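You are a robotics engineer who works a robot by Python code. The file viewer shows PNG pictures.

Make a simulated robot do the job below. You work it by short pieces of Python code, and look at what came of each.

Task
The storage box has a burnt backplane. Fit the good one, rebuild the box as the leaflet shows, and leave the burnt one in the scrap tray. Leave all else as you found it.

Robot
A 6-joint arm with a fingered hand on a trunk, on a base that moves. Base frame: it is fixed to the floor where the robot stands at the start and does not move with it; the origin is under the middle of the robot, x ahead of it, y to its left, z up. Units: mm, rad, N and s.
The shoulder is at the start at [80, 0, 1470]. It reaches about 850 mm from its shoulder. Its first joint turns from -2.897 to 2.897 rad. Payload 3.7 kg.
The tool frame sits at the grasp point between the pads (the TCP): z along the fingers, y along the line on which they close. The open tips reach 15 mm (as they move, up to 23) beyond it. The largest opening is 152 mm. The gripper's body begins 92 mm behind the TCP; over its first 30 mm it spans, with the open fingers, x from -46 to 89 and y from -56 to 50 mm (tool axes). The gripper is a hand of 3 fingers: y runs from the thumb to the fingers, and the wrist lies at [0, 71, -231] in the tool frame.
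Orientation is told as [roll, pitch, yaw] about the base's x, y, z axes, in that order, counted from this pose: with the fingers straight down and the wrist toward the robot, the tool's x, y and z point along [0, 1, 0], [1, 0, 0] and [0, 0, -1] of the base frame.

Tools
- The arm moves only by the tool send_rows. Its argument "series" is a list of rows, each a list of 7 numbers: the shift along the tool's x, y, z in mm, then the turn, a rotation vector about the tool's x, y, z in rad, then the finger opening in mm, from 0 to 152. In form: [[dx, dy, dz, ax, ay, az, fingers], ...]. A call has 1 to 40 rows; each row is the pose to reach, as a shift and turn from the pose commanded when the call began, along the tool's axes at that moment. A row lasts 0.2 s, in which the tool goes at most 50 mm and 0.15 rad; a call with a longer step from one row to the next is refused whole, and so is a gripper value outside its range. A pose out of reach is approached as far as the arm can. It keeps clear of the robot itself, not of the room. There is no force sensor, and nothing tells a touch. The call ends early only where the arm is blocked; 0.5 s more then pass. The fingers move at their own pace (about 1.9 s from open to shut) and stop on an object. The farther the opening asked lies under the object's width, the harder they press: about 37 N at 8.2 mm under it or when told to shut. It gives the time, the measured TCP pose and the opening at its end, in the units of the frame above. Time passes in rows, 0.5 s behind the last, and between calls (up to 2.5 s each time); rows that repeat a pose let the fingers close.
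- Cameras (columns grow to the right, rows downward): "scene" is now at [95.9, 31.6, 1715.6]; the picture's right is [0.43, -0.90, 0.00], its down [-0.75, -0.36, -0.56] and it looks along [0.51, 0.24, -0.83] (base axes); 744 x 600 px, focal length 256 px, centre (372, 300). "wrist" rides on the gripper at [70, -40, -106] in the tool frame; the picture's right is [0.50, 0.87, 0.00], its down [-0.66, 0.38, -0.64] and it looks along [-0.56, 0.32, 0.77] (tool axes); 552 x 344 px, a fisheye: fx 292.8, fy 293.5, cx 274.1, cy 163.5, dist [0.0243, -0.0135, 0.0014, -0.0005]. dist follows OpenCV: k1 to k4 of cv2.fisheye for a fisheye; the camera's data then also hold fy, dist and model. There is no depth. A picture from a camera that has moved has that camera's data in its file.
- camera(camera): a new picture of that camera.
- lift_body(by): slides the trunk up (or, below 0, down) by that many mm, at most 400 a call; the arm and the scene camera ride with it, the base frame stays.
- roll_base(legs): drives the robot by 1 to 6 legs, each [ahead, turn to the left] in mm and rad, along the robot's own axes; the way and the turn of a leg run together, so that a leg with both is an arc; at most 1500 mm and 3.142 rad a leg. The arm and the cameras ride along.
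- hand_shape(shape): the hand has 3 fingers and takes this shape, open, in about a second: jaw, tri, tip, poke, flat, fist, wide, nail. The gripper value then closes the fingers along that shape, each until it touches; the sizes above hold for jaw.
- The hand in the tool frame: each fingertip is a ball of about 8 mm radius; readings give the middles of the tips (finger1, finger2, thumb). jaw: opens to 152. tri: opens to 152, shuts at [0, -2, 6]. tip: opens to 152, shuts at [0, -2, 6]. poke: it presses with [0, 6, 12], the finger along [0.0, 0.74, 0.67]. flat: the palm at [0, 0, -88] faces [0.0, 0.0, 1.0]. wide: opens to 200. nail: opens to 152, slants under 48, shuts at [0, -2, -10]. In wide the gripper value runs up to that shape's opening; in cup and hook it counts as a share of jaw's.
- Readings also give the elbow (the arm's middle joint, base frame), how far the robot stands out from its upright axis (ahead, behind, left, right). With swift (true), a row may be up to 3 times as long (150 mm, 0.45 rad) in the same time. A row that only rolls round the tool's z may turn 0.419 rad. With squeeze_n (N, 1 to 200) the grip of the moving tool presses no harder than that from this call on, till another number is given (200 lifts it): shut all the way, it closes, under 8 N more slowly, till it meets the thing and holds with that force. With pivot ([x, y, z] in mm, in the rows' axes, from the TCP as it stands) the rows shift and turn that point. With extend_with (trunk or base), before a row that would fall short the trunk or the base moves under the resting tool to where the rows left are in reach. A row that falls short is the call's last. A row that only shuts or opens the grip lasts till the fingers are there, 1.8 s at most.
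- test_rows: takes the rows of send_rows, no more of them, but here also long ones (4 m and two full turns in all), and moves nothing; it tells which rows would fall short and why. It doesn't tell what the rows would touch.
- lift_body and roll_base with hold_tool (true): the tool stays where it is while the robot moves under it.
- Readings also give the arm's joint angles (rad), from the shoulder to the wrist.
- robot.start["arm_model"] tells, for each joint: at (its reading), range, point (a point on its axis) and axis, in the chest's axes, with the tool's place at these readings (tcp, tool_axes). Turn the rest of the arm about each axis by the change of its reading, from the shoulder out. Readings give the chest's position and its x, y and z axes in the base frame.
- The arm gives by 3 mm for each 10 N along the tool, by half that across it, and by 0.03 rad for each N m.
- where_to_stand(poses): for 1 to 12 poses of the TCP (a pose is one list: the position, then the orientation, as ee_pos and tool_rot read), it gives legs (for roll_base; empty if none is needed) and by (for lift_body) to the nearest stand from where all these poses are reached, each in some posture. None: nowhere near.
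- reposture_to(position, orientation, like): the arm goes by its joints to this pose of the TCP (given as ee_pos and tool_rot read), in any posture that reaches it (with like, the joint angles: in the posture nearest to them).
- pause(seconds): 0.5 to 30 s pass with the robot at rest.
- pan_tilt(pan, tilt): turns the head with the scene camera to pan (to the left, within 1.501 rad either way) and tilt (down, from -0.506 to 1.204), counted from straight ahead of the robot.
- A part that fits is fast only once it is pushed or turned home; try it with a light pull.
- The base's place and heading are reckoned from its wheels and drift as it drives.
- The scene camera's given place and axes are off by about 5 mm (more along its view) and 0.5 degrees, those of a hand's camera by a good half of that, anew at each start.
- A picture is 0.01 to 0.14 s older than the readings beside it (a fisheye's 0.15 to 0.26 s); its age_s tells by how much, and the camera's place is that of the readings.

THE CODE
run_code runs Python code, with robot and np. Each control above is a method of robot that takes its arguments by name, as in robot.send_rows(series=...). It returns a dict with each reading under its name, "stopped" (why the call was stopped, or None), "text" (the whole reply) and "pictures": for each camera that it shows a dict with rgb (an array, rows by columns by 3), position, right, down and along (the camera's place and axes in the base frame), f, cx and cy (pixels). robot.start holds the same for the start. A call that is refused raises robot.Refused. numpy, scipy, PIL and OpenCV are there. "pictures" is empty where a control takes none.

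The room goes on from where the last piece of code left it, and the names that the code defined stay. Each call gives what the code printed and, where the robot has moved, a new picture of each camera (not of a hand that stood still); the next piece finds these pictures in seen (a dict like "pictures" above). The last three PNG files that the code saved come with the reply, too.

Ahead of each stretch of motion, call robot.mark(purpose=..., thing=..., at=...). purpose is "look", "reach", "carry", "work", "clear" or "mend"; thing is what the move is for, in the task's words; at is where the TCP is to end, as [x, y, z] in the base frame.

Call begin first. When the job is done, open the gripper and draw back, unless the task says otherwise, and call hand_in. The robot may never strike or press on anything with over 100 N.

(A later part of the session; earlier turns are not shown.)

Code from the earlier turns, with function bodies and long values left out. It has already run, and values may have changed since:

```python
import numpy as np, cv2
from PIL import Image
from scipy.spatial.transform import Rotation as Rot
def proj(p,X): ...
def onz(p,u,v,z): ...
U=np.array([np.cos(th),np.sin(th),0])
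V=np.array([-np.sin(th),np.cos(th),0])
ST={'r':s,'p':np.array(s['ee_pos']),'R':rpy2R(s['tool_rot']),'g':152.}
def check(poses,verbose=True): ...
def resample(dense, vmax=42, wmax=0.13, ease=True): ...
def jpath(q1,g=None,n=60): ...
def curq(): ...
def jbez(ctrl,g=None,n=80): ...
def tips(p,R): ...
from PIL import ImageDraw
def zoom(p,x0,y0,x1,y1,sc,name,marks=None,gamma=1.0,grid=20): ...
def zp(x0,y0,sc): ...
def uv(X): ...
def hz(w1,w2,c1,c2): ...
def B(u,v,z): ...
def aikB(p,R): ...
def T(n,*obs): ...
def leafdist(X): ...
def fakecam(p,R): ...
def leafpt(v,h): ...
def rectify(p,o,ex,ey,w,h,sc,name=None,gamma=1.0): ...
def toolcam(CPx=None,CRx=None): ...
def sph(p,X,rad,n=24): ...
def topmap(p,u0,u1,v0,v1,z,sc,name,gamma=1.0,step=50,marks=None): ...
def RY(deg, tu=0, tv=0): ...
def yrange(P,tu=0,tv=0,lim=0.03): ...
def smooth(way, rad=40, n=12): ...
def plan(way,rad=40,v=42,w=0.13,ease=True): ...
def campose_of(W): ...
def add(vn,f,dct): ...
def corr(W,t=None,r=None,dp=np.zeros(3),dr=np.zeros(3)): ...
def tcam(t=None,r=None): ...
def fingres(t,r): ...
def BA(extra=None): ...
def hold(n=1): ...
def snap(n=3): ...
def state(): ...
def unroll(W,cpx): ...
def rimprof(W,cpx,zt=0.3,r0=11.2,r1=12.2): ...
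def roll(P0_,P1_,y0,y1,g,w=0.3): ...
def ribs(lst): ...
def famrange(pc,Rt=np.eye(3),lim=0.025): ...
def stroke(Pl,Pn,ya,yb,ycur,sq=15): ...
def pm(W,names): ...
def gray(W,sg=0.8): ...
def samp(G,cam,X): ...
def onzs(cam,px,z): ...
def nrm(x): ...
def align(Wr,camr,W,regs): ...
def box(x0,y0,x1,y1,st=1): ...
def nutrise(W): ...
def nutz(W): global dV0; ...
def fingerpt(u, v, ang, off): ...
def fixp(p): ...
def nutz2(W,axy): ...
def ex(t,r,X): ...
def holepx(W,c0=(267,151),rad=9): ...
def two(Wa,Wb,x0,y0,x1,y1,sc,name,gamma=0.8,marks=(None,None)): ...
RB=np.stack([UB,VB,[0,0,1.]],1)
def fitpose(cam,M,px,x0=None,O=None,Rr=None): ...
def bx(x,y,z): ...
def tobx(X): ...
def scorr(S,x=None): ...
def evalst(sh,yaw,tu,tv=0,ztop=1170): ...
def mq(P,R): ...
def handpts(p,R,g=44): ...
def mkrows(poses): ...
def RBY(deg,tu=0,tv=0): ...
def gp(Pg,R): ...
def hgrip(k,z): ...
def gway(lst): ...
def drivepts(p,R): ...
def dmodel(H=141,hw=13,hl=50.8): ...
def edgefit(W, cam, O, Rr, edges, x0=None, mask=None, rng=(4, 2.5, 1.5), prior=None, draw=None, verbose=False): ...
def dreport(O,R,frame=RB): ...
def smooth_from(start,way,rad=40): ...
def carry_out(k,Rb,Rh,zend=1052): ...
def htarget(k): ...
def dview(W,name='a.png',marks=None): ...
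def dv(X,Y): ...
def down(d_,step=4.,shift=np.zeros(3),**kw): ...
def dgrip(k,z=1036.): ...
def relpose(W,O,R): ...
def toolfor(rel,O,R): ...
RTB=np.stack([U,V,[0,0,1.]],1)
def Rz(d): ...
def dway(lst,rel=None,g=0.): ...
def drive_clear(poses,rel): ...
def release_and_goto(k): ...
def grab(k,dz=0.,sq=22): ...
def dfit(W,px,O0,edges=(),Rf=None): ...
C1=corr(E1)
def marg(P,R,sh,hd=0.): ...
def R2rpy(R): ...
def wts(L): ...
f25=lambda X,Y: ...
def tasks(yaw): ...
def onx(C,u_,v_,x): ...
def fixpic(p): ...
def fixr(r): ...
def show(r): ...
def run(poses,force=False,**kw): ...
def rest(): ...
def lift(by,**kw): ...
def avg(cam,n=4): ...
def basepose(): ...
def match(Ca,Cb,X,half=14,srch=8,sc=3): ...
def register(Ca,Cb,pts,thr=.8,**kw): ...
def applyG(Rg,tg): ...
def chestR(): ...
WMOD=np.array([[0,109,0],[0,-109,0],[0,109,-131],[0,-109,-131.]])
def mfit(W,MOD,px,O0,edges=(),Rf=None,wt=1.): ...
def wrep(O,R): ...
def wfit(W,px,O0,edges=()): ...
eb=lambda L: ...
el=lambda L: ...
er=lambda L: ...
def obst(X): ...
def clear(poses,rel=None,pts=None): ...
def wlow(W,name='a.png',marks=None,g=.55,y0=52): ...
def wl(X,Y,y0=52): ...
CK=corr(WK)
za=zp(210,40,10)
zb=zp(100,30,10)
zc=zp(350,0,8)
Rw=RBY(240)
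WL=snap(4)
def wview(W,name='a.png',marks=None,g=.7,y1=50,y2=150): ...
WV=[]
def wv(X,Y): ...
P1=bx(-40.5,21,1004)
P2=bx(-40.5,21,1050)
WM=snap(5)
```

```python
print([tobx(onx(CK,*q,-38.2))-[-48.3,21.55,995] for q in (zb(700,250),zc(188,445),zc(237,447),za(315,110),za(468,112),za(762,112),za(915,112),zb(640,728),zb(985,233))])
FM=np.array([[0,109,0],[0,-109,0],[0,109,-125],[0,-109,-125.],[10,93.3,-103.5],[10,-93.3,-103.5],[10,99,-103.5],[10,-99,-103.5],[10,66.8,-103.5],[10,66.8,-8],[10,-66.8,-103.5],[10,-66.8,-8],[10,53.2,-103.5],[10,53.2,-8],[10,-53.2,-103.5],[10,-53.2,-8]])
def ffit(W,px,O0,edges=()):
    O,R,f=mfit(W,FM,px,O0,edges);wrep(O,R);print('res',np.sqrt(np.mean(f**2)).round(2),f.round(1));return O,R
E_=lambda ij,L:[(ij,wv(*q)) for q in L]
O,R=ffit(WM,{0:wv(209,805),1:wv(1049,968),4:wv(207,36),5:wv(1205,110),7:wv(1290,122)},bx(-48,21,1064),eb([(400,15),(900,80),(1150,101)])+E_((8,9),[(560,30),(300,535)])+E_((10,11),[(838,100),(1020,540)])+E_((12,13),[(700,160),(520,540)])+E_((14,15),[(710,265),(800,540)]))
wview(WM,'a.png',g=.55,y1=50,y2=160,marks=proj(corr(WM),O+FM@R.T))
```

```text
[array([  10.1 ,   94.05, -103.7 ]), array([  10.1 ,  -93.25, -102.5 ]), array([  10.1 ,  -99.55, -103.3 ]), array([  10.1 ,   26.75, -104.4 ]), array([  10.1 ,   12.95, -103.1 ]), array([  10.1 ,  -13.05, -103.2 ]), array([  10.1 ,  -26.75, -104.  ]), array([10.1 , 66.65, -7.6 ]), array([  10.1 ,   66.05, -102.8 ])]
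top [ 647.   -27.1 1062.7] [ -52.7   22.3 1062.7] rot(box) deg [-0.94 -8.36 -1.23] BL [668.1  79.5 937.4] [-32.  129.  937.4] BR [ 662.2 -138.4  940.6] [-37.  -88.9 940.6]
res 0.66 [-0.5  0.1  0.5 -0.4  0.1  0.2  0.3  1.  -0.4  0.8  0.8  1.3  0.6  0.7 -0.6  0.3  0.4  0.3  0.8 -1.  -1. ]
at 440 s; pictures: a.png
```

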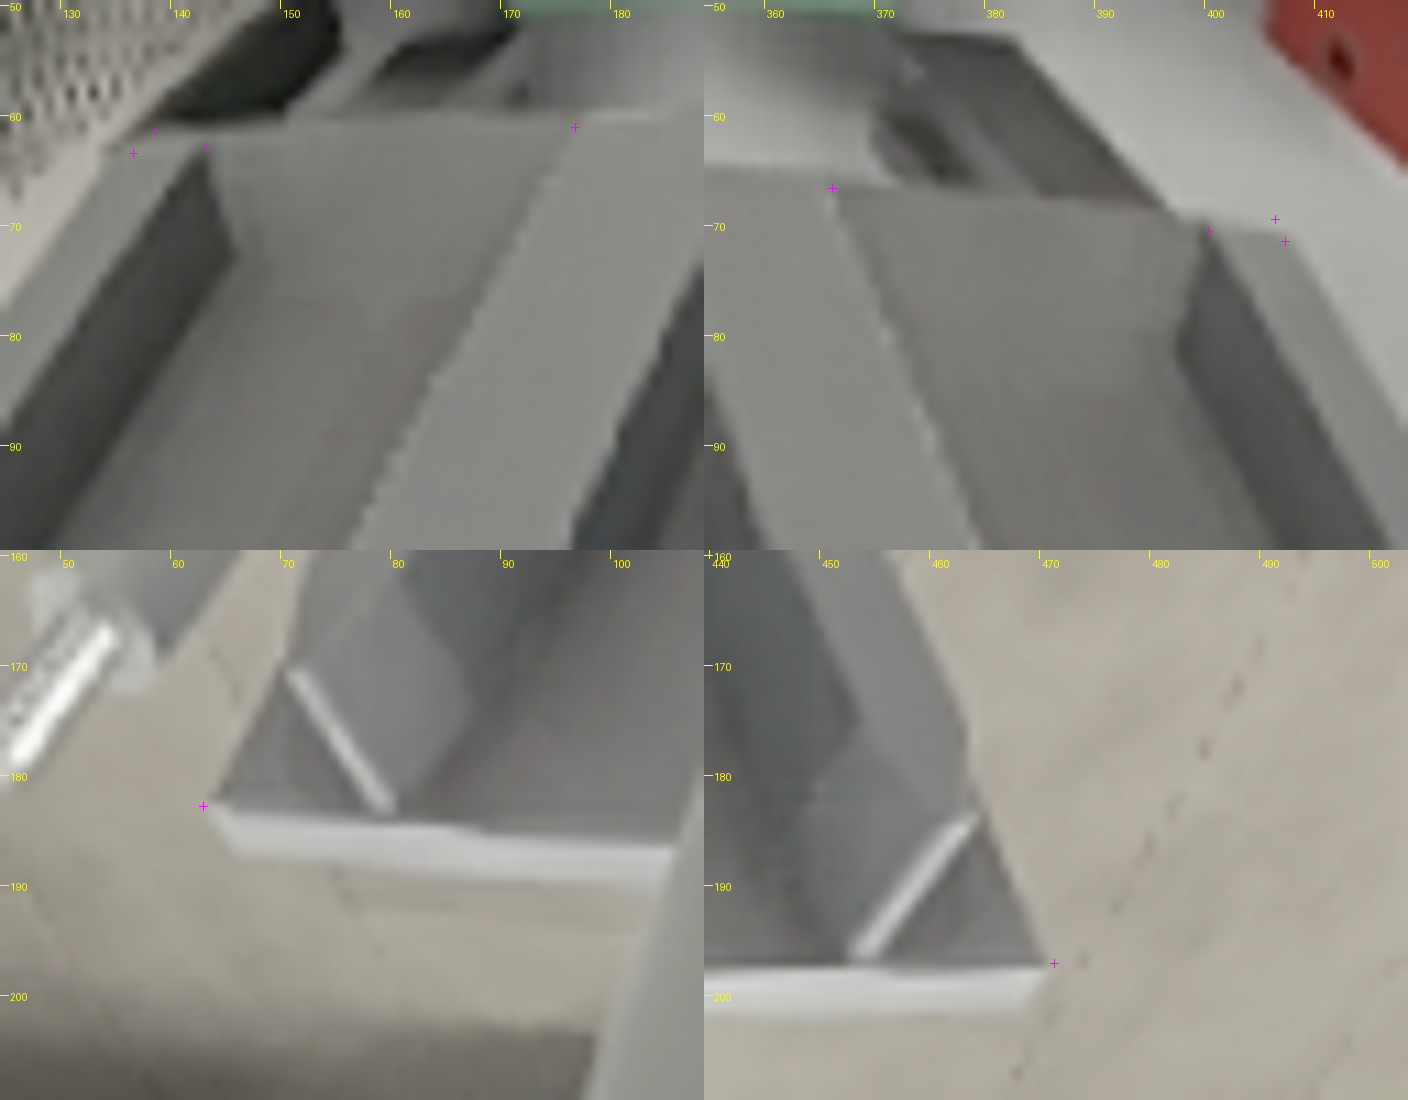

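```python
REL=relpose(WM,O,R)
Ry=lambda d:Rot.from_euler('y',np.radians(d)).as_matrix()
WP_F=np.array([[x,y,z] for x in (-3,10) for y in np.linspace(-109,109,45) for z in np.linspace(-125,0,14) if x<0 or (z>-105 and abs(y)<100)])
RAIL1=B(842.3,351.0,0)
def wall_at(Pb,lean,Rf=None):
    Rm=(RTB if Rf is None else Rf)@Ry(lean);return Pb+Rm@[0,0,125],Rm
lst=[(bx(-30,16,1068),RB@Ry(-8.4)),(bx(90,16,1072),RB@Ry(-7)),(B(792,250,1072),RB@Ry(-5)),wall_at(B(825,351,930),-4),wall_at(RAIL1+[0,0,915],-4),wall_at(RAIL1+[0,0,893],-4)]
poses=plan(dway(lst),rad=[15,22,60,25,12],v=30);ok=check(poses);c_=clear(poses,REL,WP_F)
if ok and c_>6:
    run(poses,squeeze_n=20);rest();state()
    WN=snap(5);wview(WN,'a.png',g=.55,y1=45,y2=160)
    Image.fromarray((255*(WN['rgb']/255.)**.7).astype(np.uint8)).resize((1380,860),Image.BICUBIC).save('b.png')
```

```text
rows 21 margin 0.038 max dq 0.19 bad [] q end [-0.59  0.69  0.    1.01  0.31 -1.09  2.75]
{'hand post': 23.5, 'part post': 25.9, 'part filter': 10.3, 'part fan': 17.0, 'part slotposts': 19.9, 'part leaf': 20.9}
rows 21 margin 0.038 max dq 0.19 bad [] q end [-0.59  0.69  0.    1.01  0.31 -1.09  2.75]
{'stopped': None, 't': 445.1, 'finger_gap': 11.8, 'joint angles': [-0.59, 0.681, 0.0, 1.028, 0.311, -1.098, 2.758], 'robot x, y, heading': [363.4, 23.2, 0.341]} chest z 1478.2
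meas-cmd uv [-0.5 -0.6  2. ] [ 0.004 -0.003 -0.001]
tcp [ 844.8  349.4 1005.8] cmd [ 844.8  350.2 1004.1] rot err [ 0.004 -0.003 -0.001] gap 11.8 [[4.7, 3.5, 0.9], [-13.1, 8.3, 5.9], [-0.2, -5.9, 2.1]]
at 446 s; pictures: scene, wrist, a.png, b.png
```

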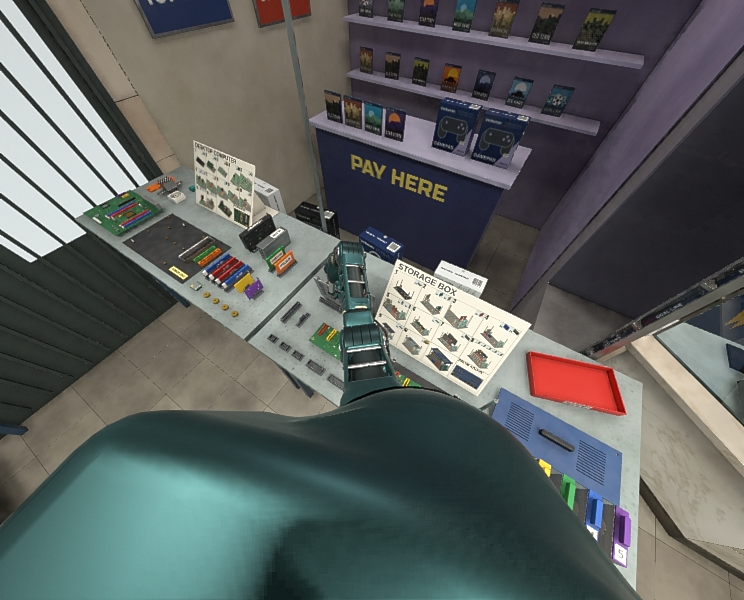

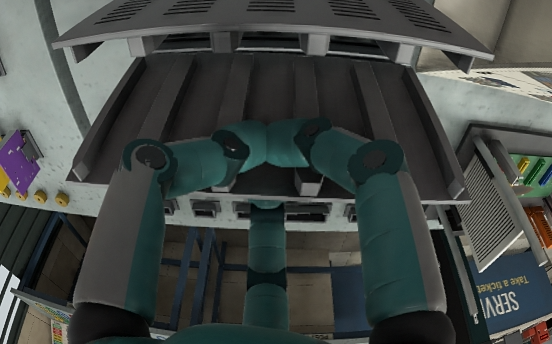

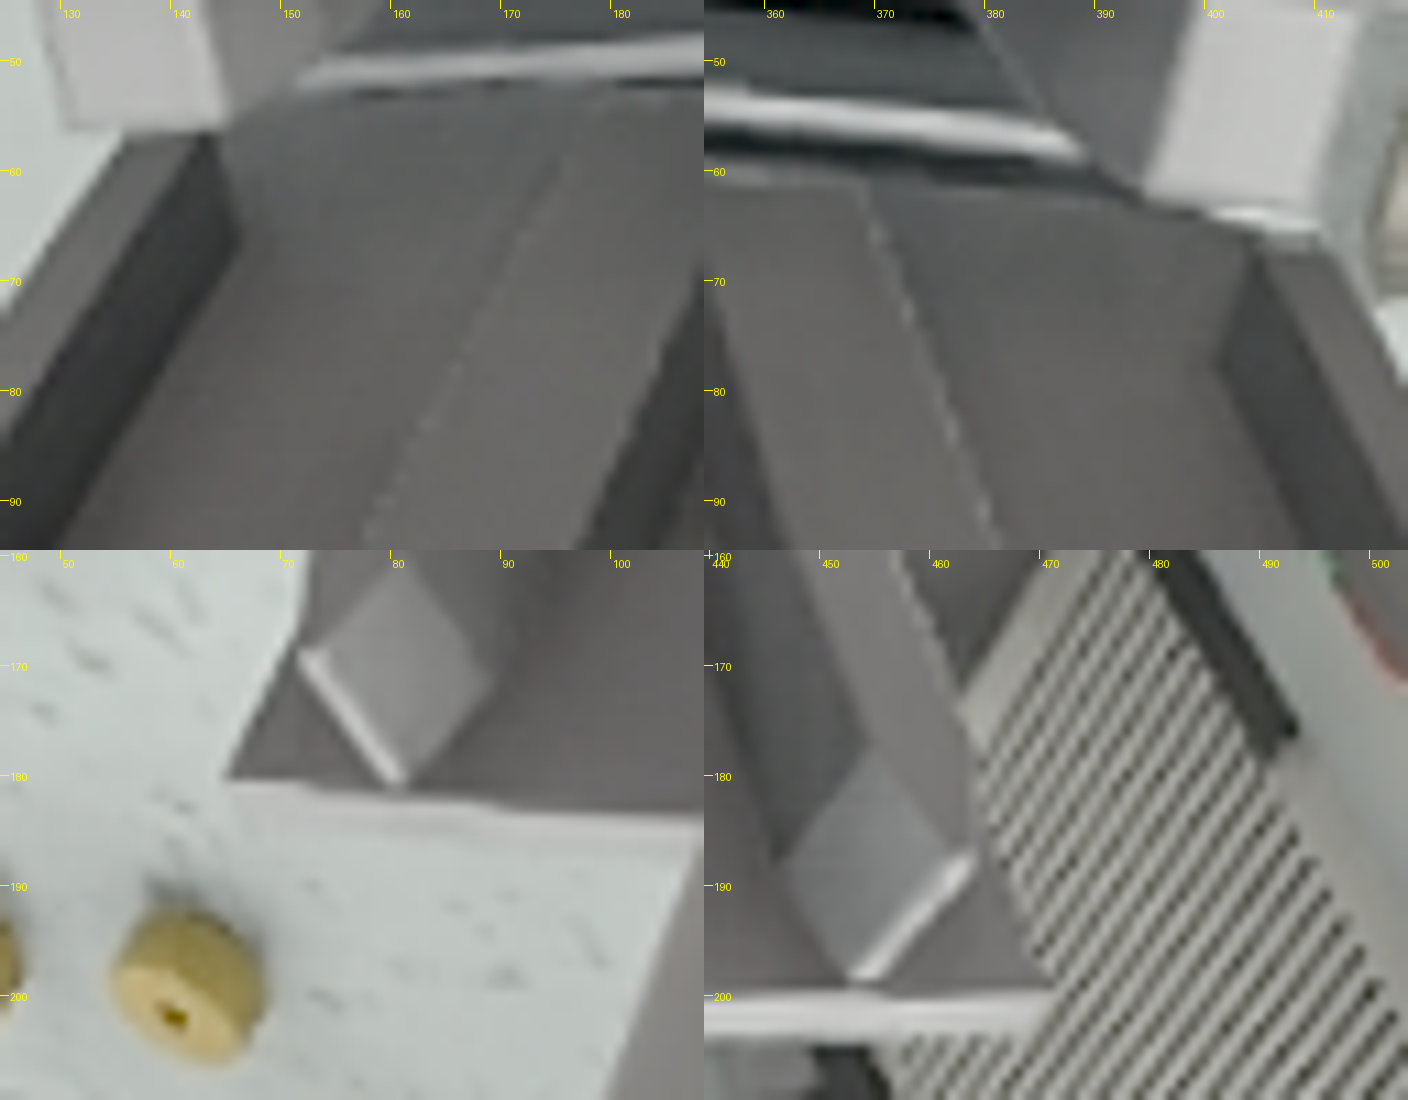

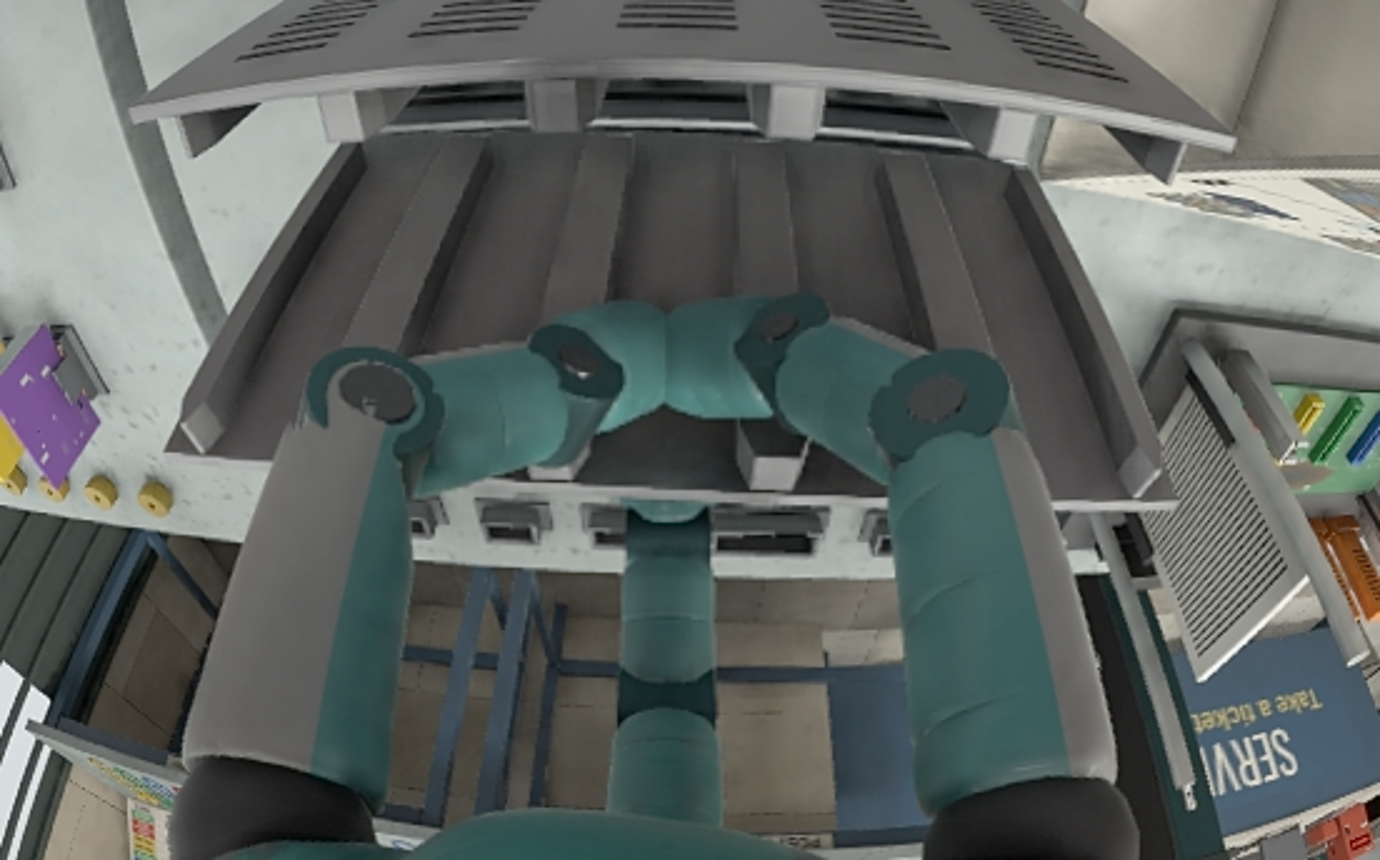

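```python
O,R=ffit(WN,{0:wv(224,779),1:wv(1053,992),4:wv(208,133),5:wv(1258,252),7:wv(1330,258)},B(835,351,1018),eb([(400,95),(520,91),(900,195),(1120,213)])+E_((8,9),[(555,170),(365,535)])+E_((10,11),[(875,215),(1000,540)])+E_((12,13),[(700,260),(580,540)])+E_((14,15),[(712,290),(795,540)]))
CN=corr(WN);f25=lambda X,Y:(X/2.5-.5,Y/2.5-.5)
print('lip inner edge',[uv(onz(CN,*wv(*q),878)) for q in ((330,88),(690,70),(715,130),(1050,155))],'outer',[uv(onz(CN,*wv(*q),878)) for q in ((330,58),(690,34),(715,90),(1050,127))])
zoom(WN,40,20,130,70,14,'a.png',gamma=.6,grid=10);A=np.array(Image.open('a.png'));zoom(WN,420,30,510,80,14,'a.png',gamma=.6,grid=10);Image.fromarray(np.vstack([A,np.array(Image.open('a.png'))])).save('a.png')
zoom(WN,140,35,400,75,5.4,'b.png',gamma=.5,grid=10)
```

```text
top [ 834.8  350.3 1020.7] [ 133.4  400.5 1020.7] rot(box) deg [-0.48 -6.75 -0.48] BL [850.9 458.1 895.7] [149.  508.4 895.7] BR [848.  240.1 897.4] [147.1 290.4 897.4]
res 0.77 [-1.2  0.1  0.7  0.1  0.5 -0.2 -0.6  0.2 -0.1  0.7  0.2  0.3  1.5  0.6  0.  -0.3  0.2  0.3  1.6  1.1 -0.9 -1.5]
lip inner edge [array([844.1, 452.4, 878. ]), array([843.9, 422.3, 878. ]), array([842.8, 281.7, 878. ]), array([843.6, 254.6, 878. ])] outer [array([846.7, 451.9, 878. ]), array([846.9, 421.9, 878. ]), array([846.1, 282.2, 878. ]), array([846. , 255.1, 878. ])]
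at 446 s; pictures: a.png, b.png
```

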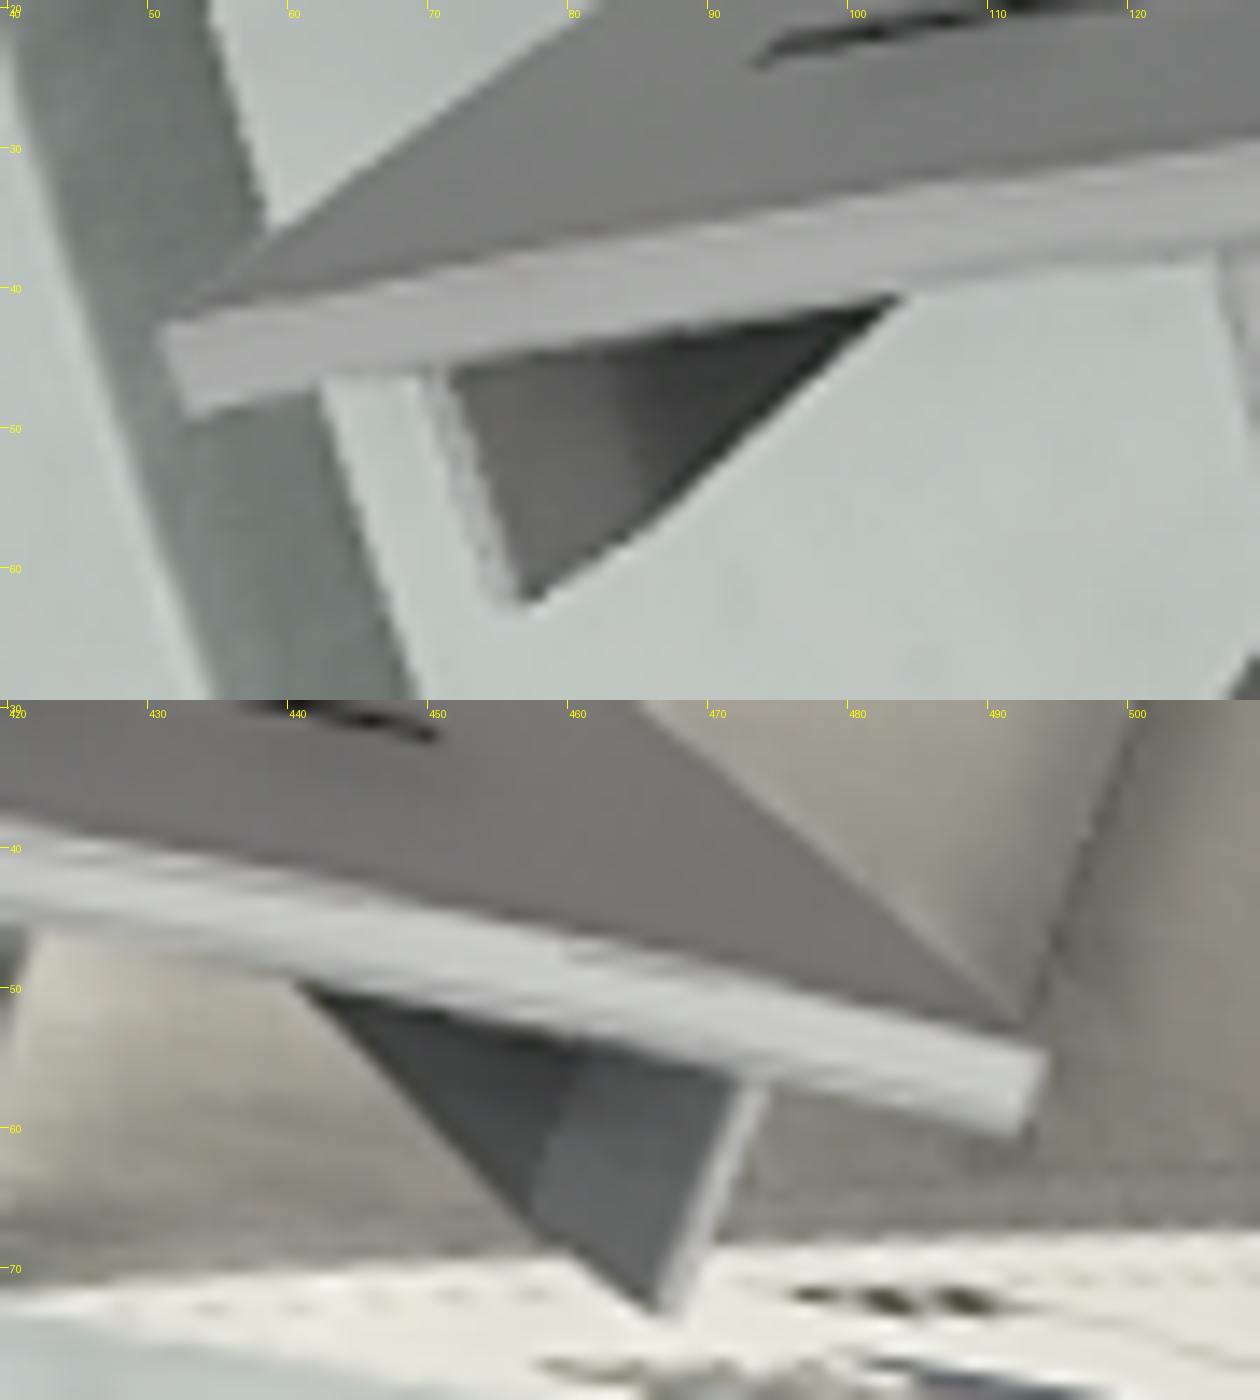

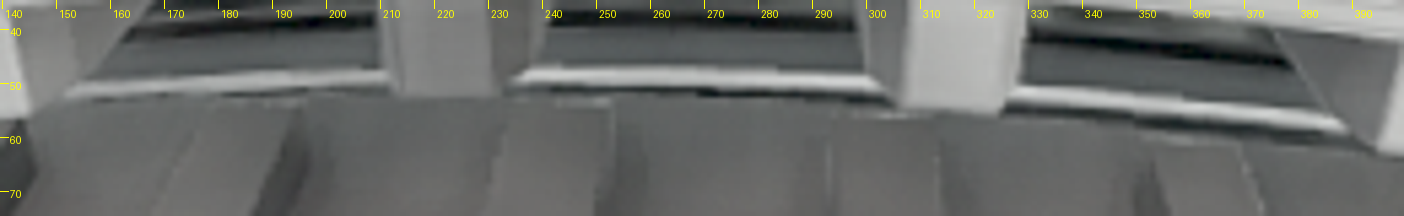

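```python
z14=zp(40,20,14);z14b=zp(420,30,14)
for z in (985,987,989):
    a_,b_=onz(CN,*z14(160,325),z),onz(CN,*z14b(1047,352),z);print(z,uv(a_),uv(b_),np.linalg.norm(a_-b_).round(1),uv((a_+b_)/2))
REL=relpose(WN,O,R);RT1=RTB@Rz(-0.15)
RAIL1=B(843.1,351.0,0)
poses=dway([wall_at(RAIL1+[0,0,z]+U*du,l_,RT1) for z,du,l_ in ((894,4,-6.2),(890,1,-5.4),(886,0,-4.8),(884,0,-4.8))])
run(poses,squeeze_n=20);rest();state()
WO=snap(5);wview(WO,'a.png',g=.55,y1=45,y2=160);zoom(WO,140,35,400,75,5.4,'b.png',gamma=.5,grid=10)
```

```text
985 [900.1 461.2 985. ] [899.5 239.1 985. ] 222.0 [899.8 350.2 985. ]
987 [900.7 459.3 987. ] [900.1 240.9 987. ] 218.3 [900.4 350.1 987. ]
989 [901.3 457.3 989. ] [900.7 242.7 989. ] 214.6 [901. 350. 989.]
rows 4 margin 0.267 max dq 0.03 bad [] q end [-0.58  0.71  0.    0.93  0.36 -1.06  2.72]
{'stopped': None, 't': 446.7, 'finger_gap': 11.8, 'joint angles': [-0.583, 0.702, 0.0, 0.941, 0.36, -1.061, 2.717], 'robot x, y, heading': [363.4, 23.2, 0.341]} chest z 1478.2
meas-cmd uv [-1.4  0.6  1.1] [ 0.005 -0.004  0.004]
tcp [840.8 352.  993. ] cmd [842.1 351.2 991.7] rot err [ 0.005 -0.004  0.004] gap 11.8 [[4.7, 3.5, 0.9], [-13.1, 8.3, 5.9], [-0.2, -5.9, 2.1]]
at 447 s; pictures: scene, wrist, a.png, b.png
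```

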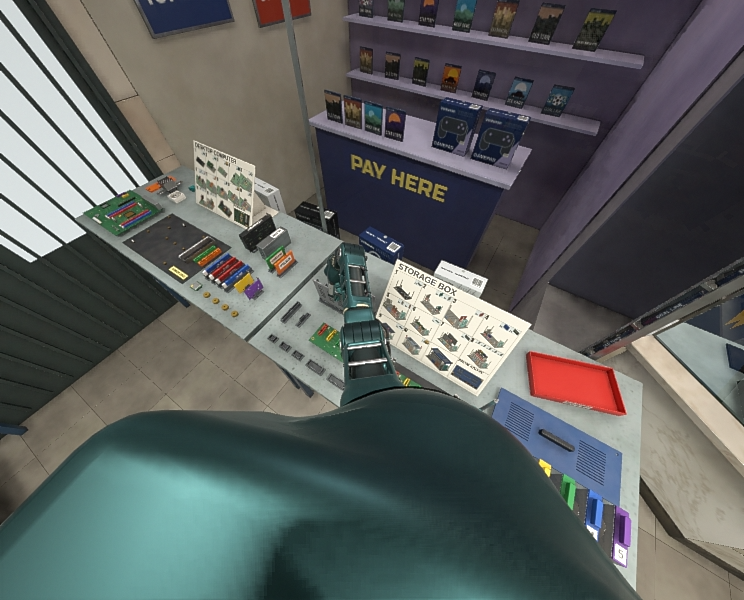

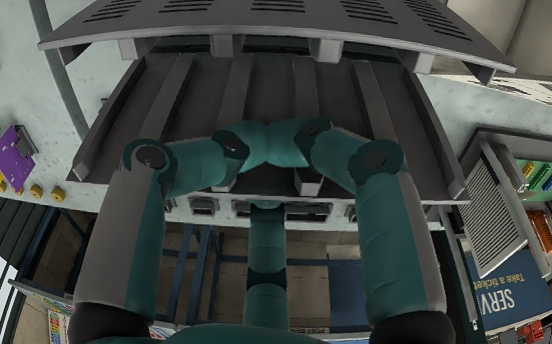

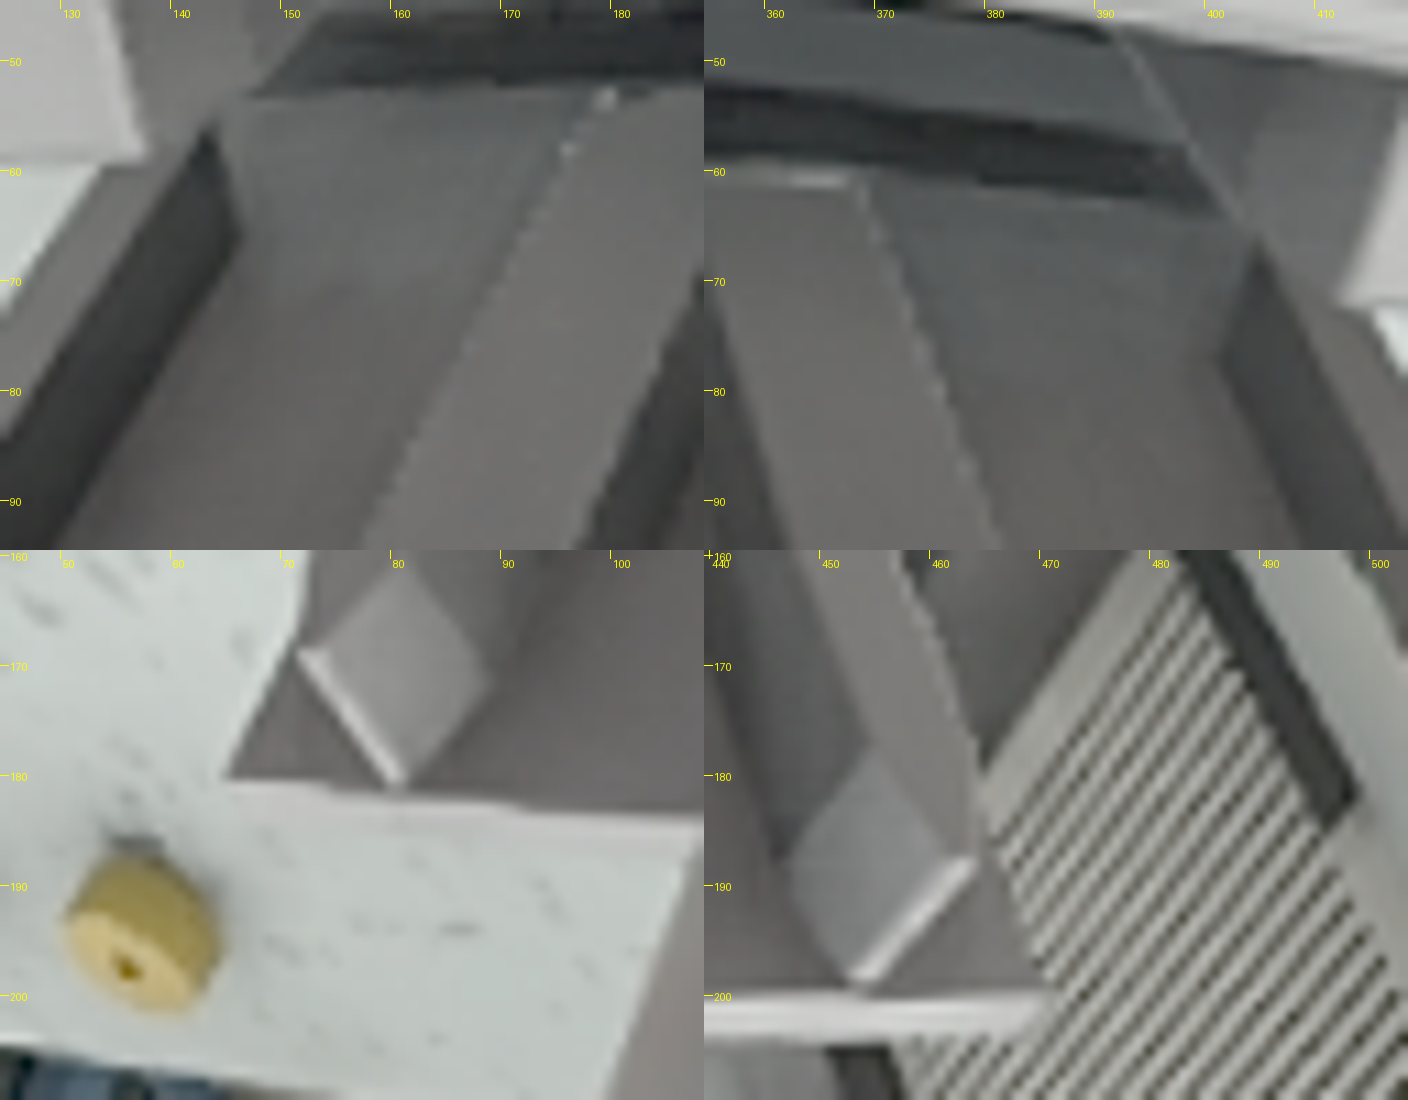

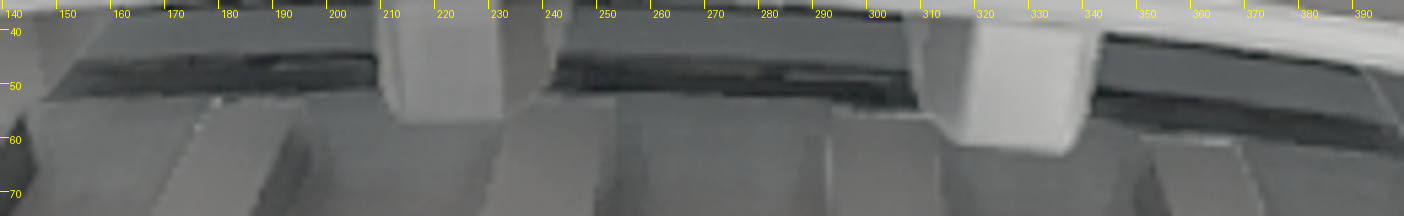

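```python
def follow(Wa,Wb,O,R):
    Ca,Cb=corr(Wa),corr(Wb);Ra=np.stack([Ca['right'],Ca['down'],Ca['along']],1);Rb=np.stack([Cb['right'],Cb['down'],Cb['along']],1)
    M=Rb@np.linalg.inv(Ra);return Cb['position']+M@(O-Ca['position']),M@R
O2,R2=follow(WN,WO,O,R);wrep(O2,R2);CO=corr(WO)
print('lip outer',[uv(onz(CO,*wv(*q),878)) for q in ((400,22),(680,12),(720,88),(1180,145))])
zoom(WO,25,25,85,65,14,'a.png',gamma=.6,grid=10);A=np.array(Image.open('a.png'));zoom(WO,470,45,530,85,14,'a.png',gamma=.6,grid=10);Image.fromarray(np.vstack([A,np.array(Image.open('a.png'))])).save('a.png')
# rails' ends in the earlier top view
topmap(C1,825,915,440,480,878,12,'b.png',gamma=.7,step=10)
topmap(C1,825,915,215,275,878,12,'c.png',gamma=.7,step=10)
```

```text
top [ 832.   353.  1008.6] [ 130.6  403.2 1008.6] rot(box) deg [-0.11 -4.81  0.49] BL [842.  461.8 883.7] [140.2 512.  883.7] BR [842.9 243.8 884.2] [142.  294.  884.2]
lip outer [array([845.2, 443.9, 878. ]), array([845.1, 422.1, 878. ]), array([845.3, 289.3, 878. ]), array([845.7, 253.7, 878. ])]
at 447 s; pictures: a.png, b.png, c.png
```

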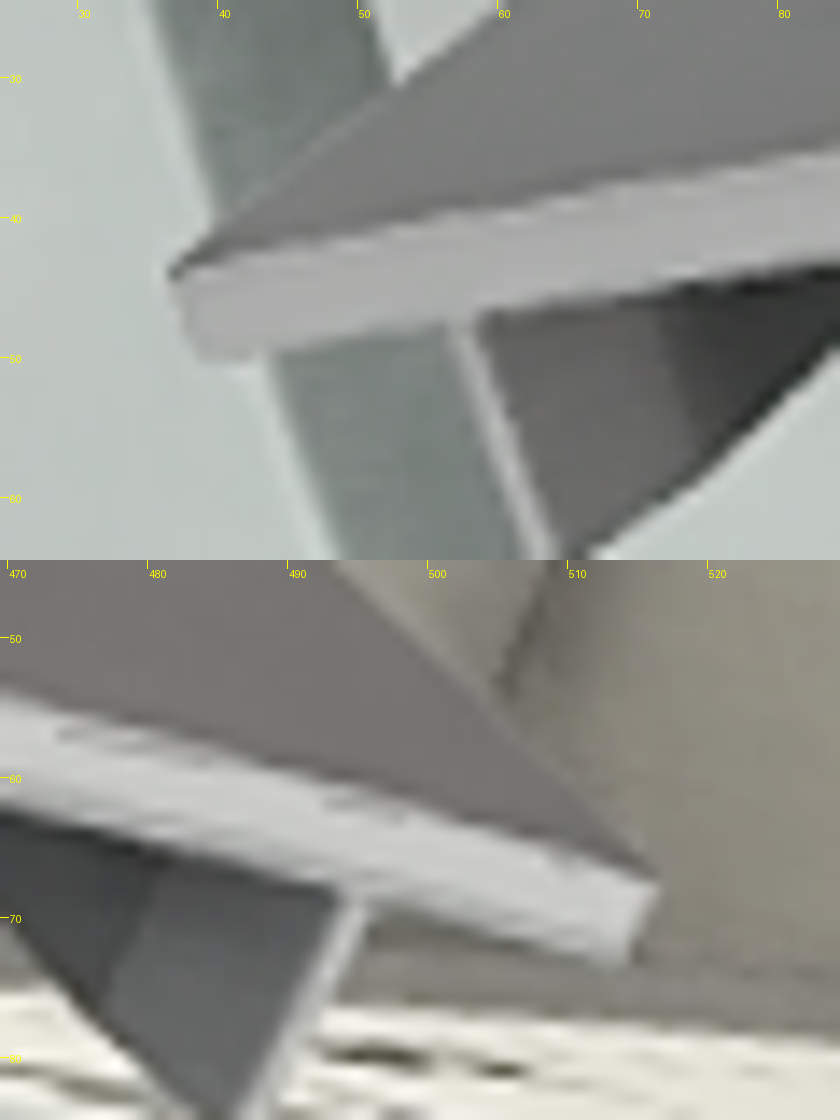

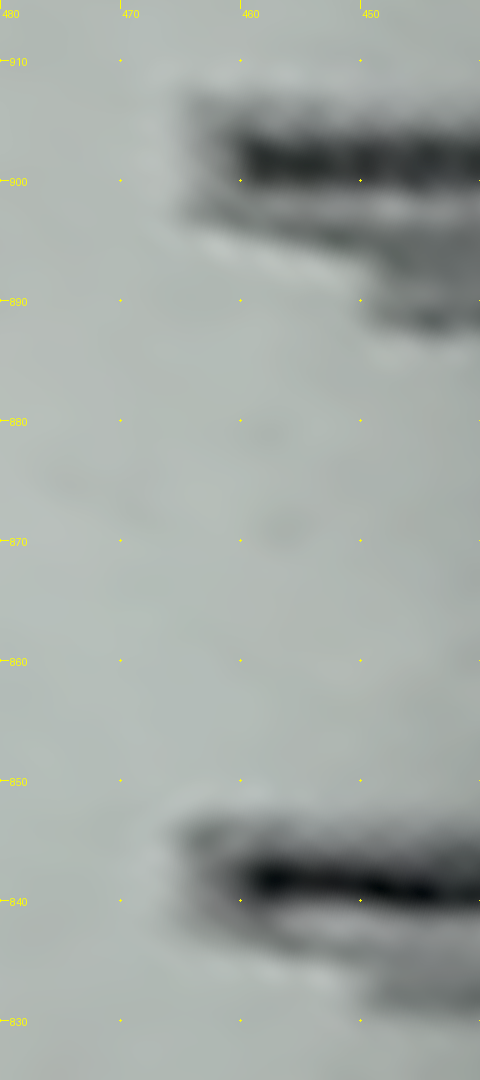

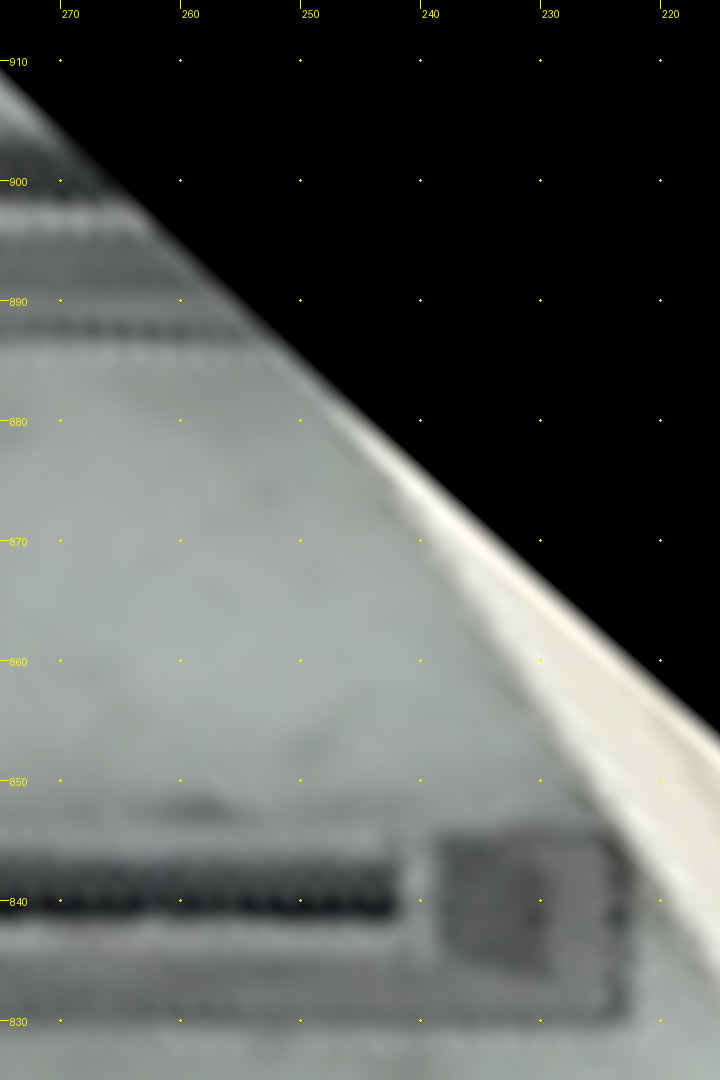

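```python
a_,b_=onz(CO,*zp(25,25,14)(168,275),987),onz(CO,*zp(470,45,14)(660,323),987);print(uv(a_),uv(b_),uv((a_+b_)/2))
WV[:]=[(125,45),(355,45),(45,160),(440,160)]
print('wall bottom edge',[uv(onz(CO,*wv(*q),884)) for q in ((300,96),(520,86),(900,188),(1200,213))])
a_,b_=onz(CO,*wv(208,133),905.5),onz(CO,*wv(1258,248),905.5);print(uv(a_),uv(b_),uv((a_+b_)/2))
```

```text
[900.6 459.4 987. ] [900.1 241.9 987. ] [900.3 350.7 987. ]
wall bottom edge [array([842.4, 450.2, 884. ]), array([842.4, 432.8, 884. ]), array([841.9, 276.5, 884. ]), array([843.1, 253.4, 884. ])]
[849.9 446.9 905.5] [851.  258.8 905.5] [850.5 352.8 905.5]
at 447 s; pictures: none, as the robot has not moved
```

```python
r=down(10,step=2,shift=-U*0.4-V*2.0,squeeze_n=20);rest();state()
WP=snap(5);wview(WP,'a.png',g=.55,y1=45,y2=160);zoom(WP,140,35,400,75,5.4,'b.png',gamma=.5,grid=10)
```

```text
rows 6 margin 0.285 max dq 0.01 bad [] q end [-0.57  0.7   0.    0.89  0.37 -1.02  2.7 ]
{'stopped': None, 't': 448.7, 'finger_gap': 11.8, 'joint angles': [-0.581, 0.698, 0.0, 0.92, 0.368, -1.033, 2.704], 'robot x, y, heading': [363.4, 23.2, 0.341]} chest z 1477.9
meas-cmd uv [-1.3  0.8  3.7] [ 0.006 -0.003  0.005]
tcp [840.4 350.2 985.2] cmd [841.7 349.2 981.7] rot err [ 0.006 -0.003  0.005] gap 11.7 [[4.7, 3.5, 0.9], [-13.1, 8.3, 5.9], [0.3, -5.9, 3.3]]
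at 449 s; pictures: scene, wrist, a.png, b.png
```

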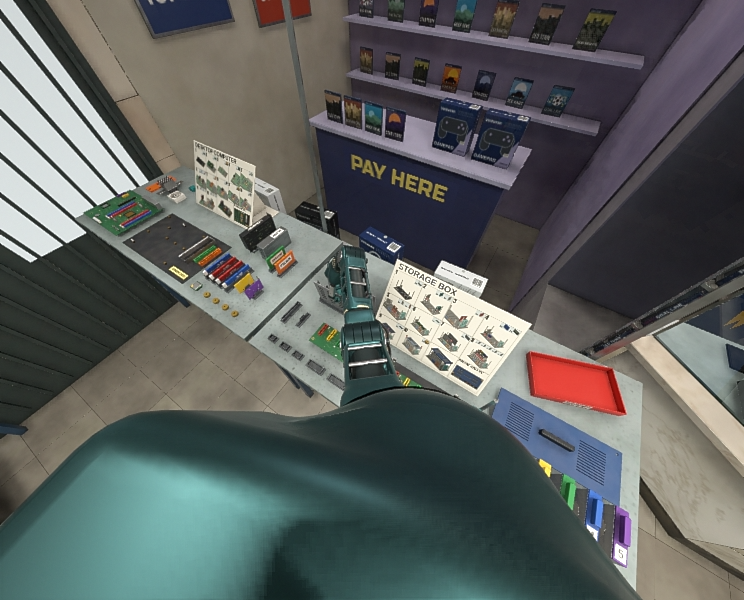

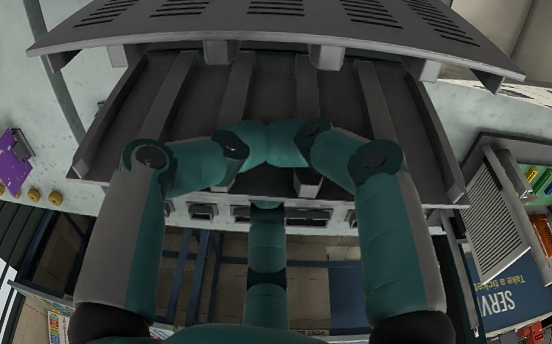

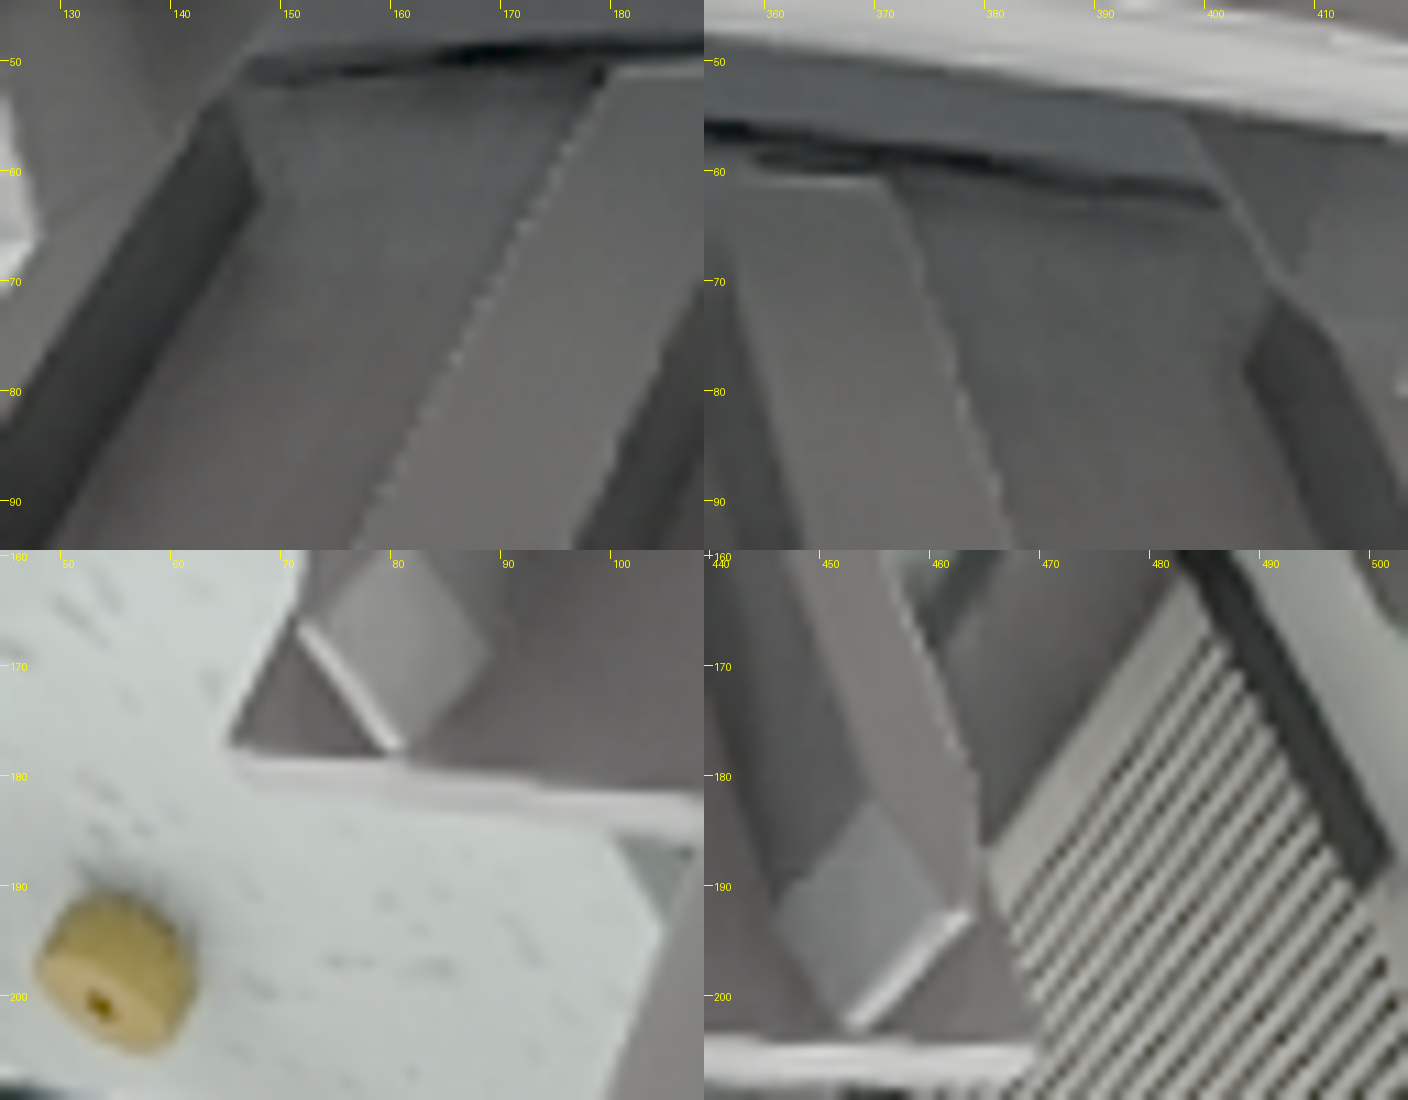

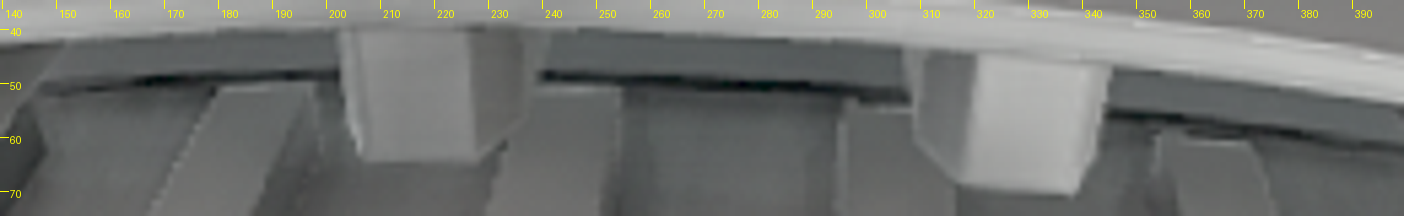

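```python
CP_=corr(WP)
def strip(W,name,z=878,u0=830,u1=856,v0=236,v1=466,sc=6,su=18,g=.5):
    C=corr(W);xs,ys=np.meshgrid((np.arange(int((v1-v0)*sc))+.5)/sc,(np.arange(int((u1-u0)*su))+.5)/su)
    X=B(u1,v1,z)-xs.reshape(-1,1)*V-ys.reshape(-1,1)*U
    m=proj(C,X).astype(np.float32).reshape(*xs.shape,2);im=cv2.remap(W['rgb'],m[...,0],m[...,1],cv2.INTER_CUBIC)
    im=Image.fromarray(np.clip(300*(im/255.)**g-30,0,255).astype(np.uint8));d=ImageDraw.Draw(im)
    for u in range(int(u0)+(-int(u0))%2,int(u1),2):
        y=(u1-u)*su;d.line([0,y,10,y],fill=(255,255,0));d.text((12,y-5),str(u),fill=(255,255,0))
        for x in range(100,im.size[0],100): d.line([x,y,x+3,y],fill=(255,255,0))
    for v in range(int(v0)+(-int(v0))%20,int(v1),20):
        x=(v1-v)*sc;d.line([x,0,x,8],fill=(255,255,0));d.text((x+2,8),str(v),fill=(255,255,0))
    if name: im.save(name)
    return np.array(im)
Image.fromarray(np.vstack([strip(W_,None,u0=834,u1=854) for W_ in (WN,WO,WP)])).save('a.png')
```

```text
at 449 s; pictures: a.png
```

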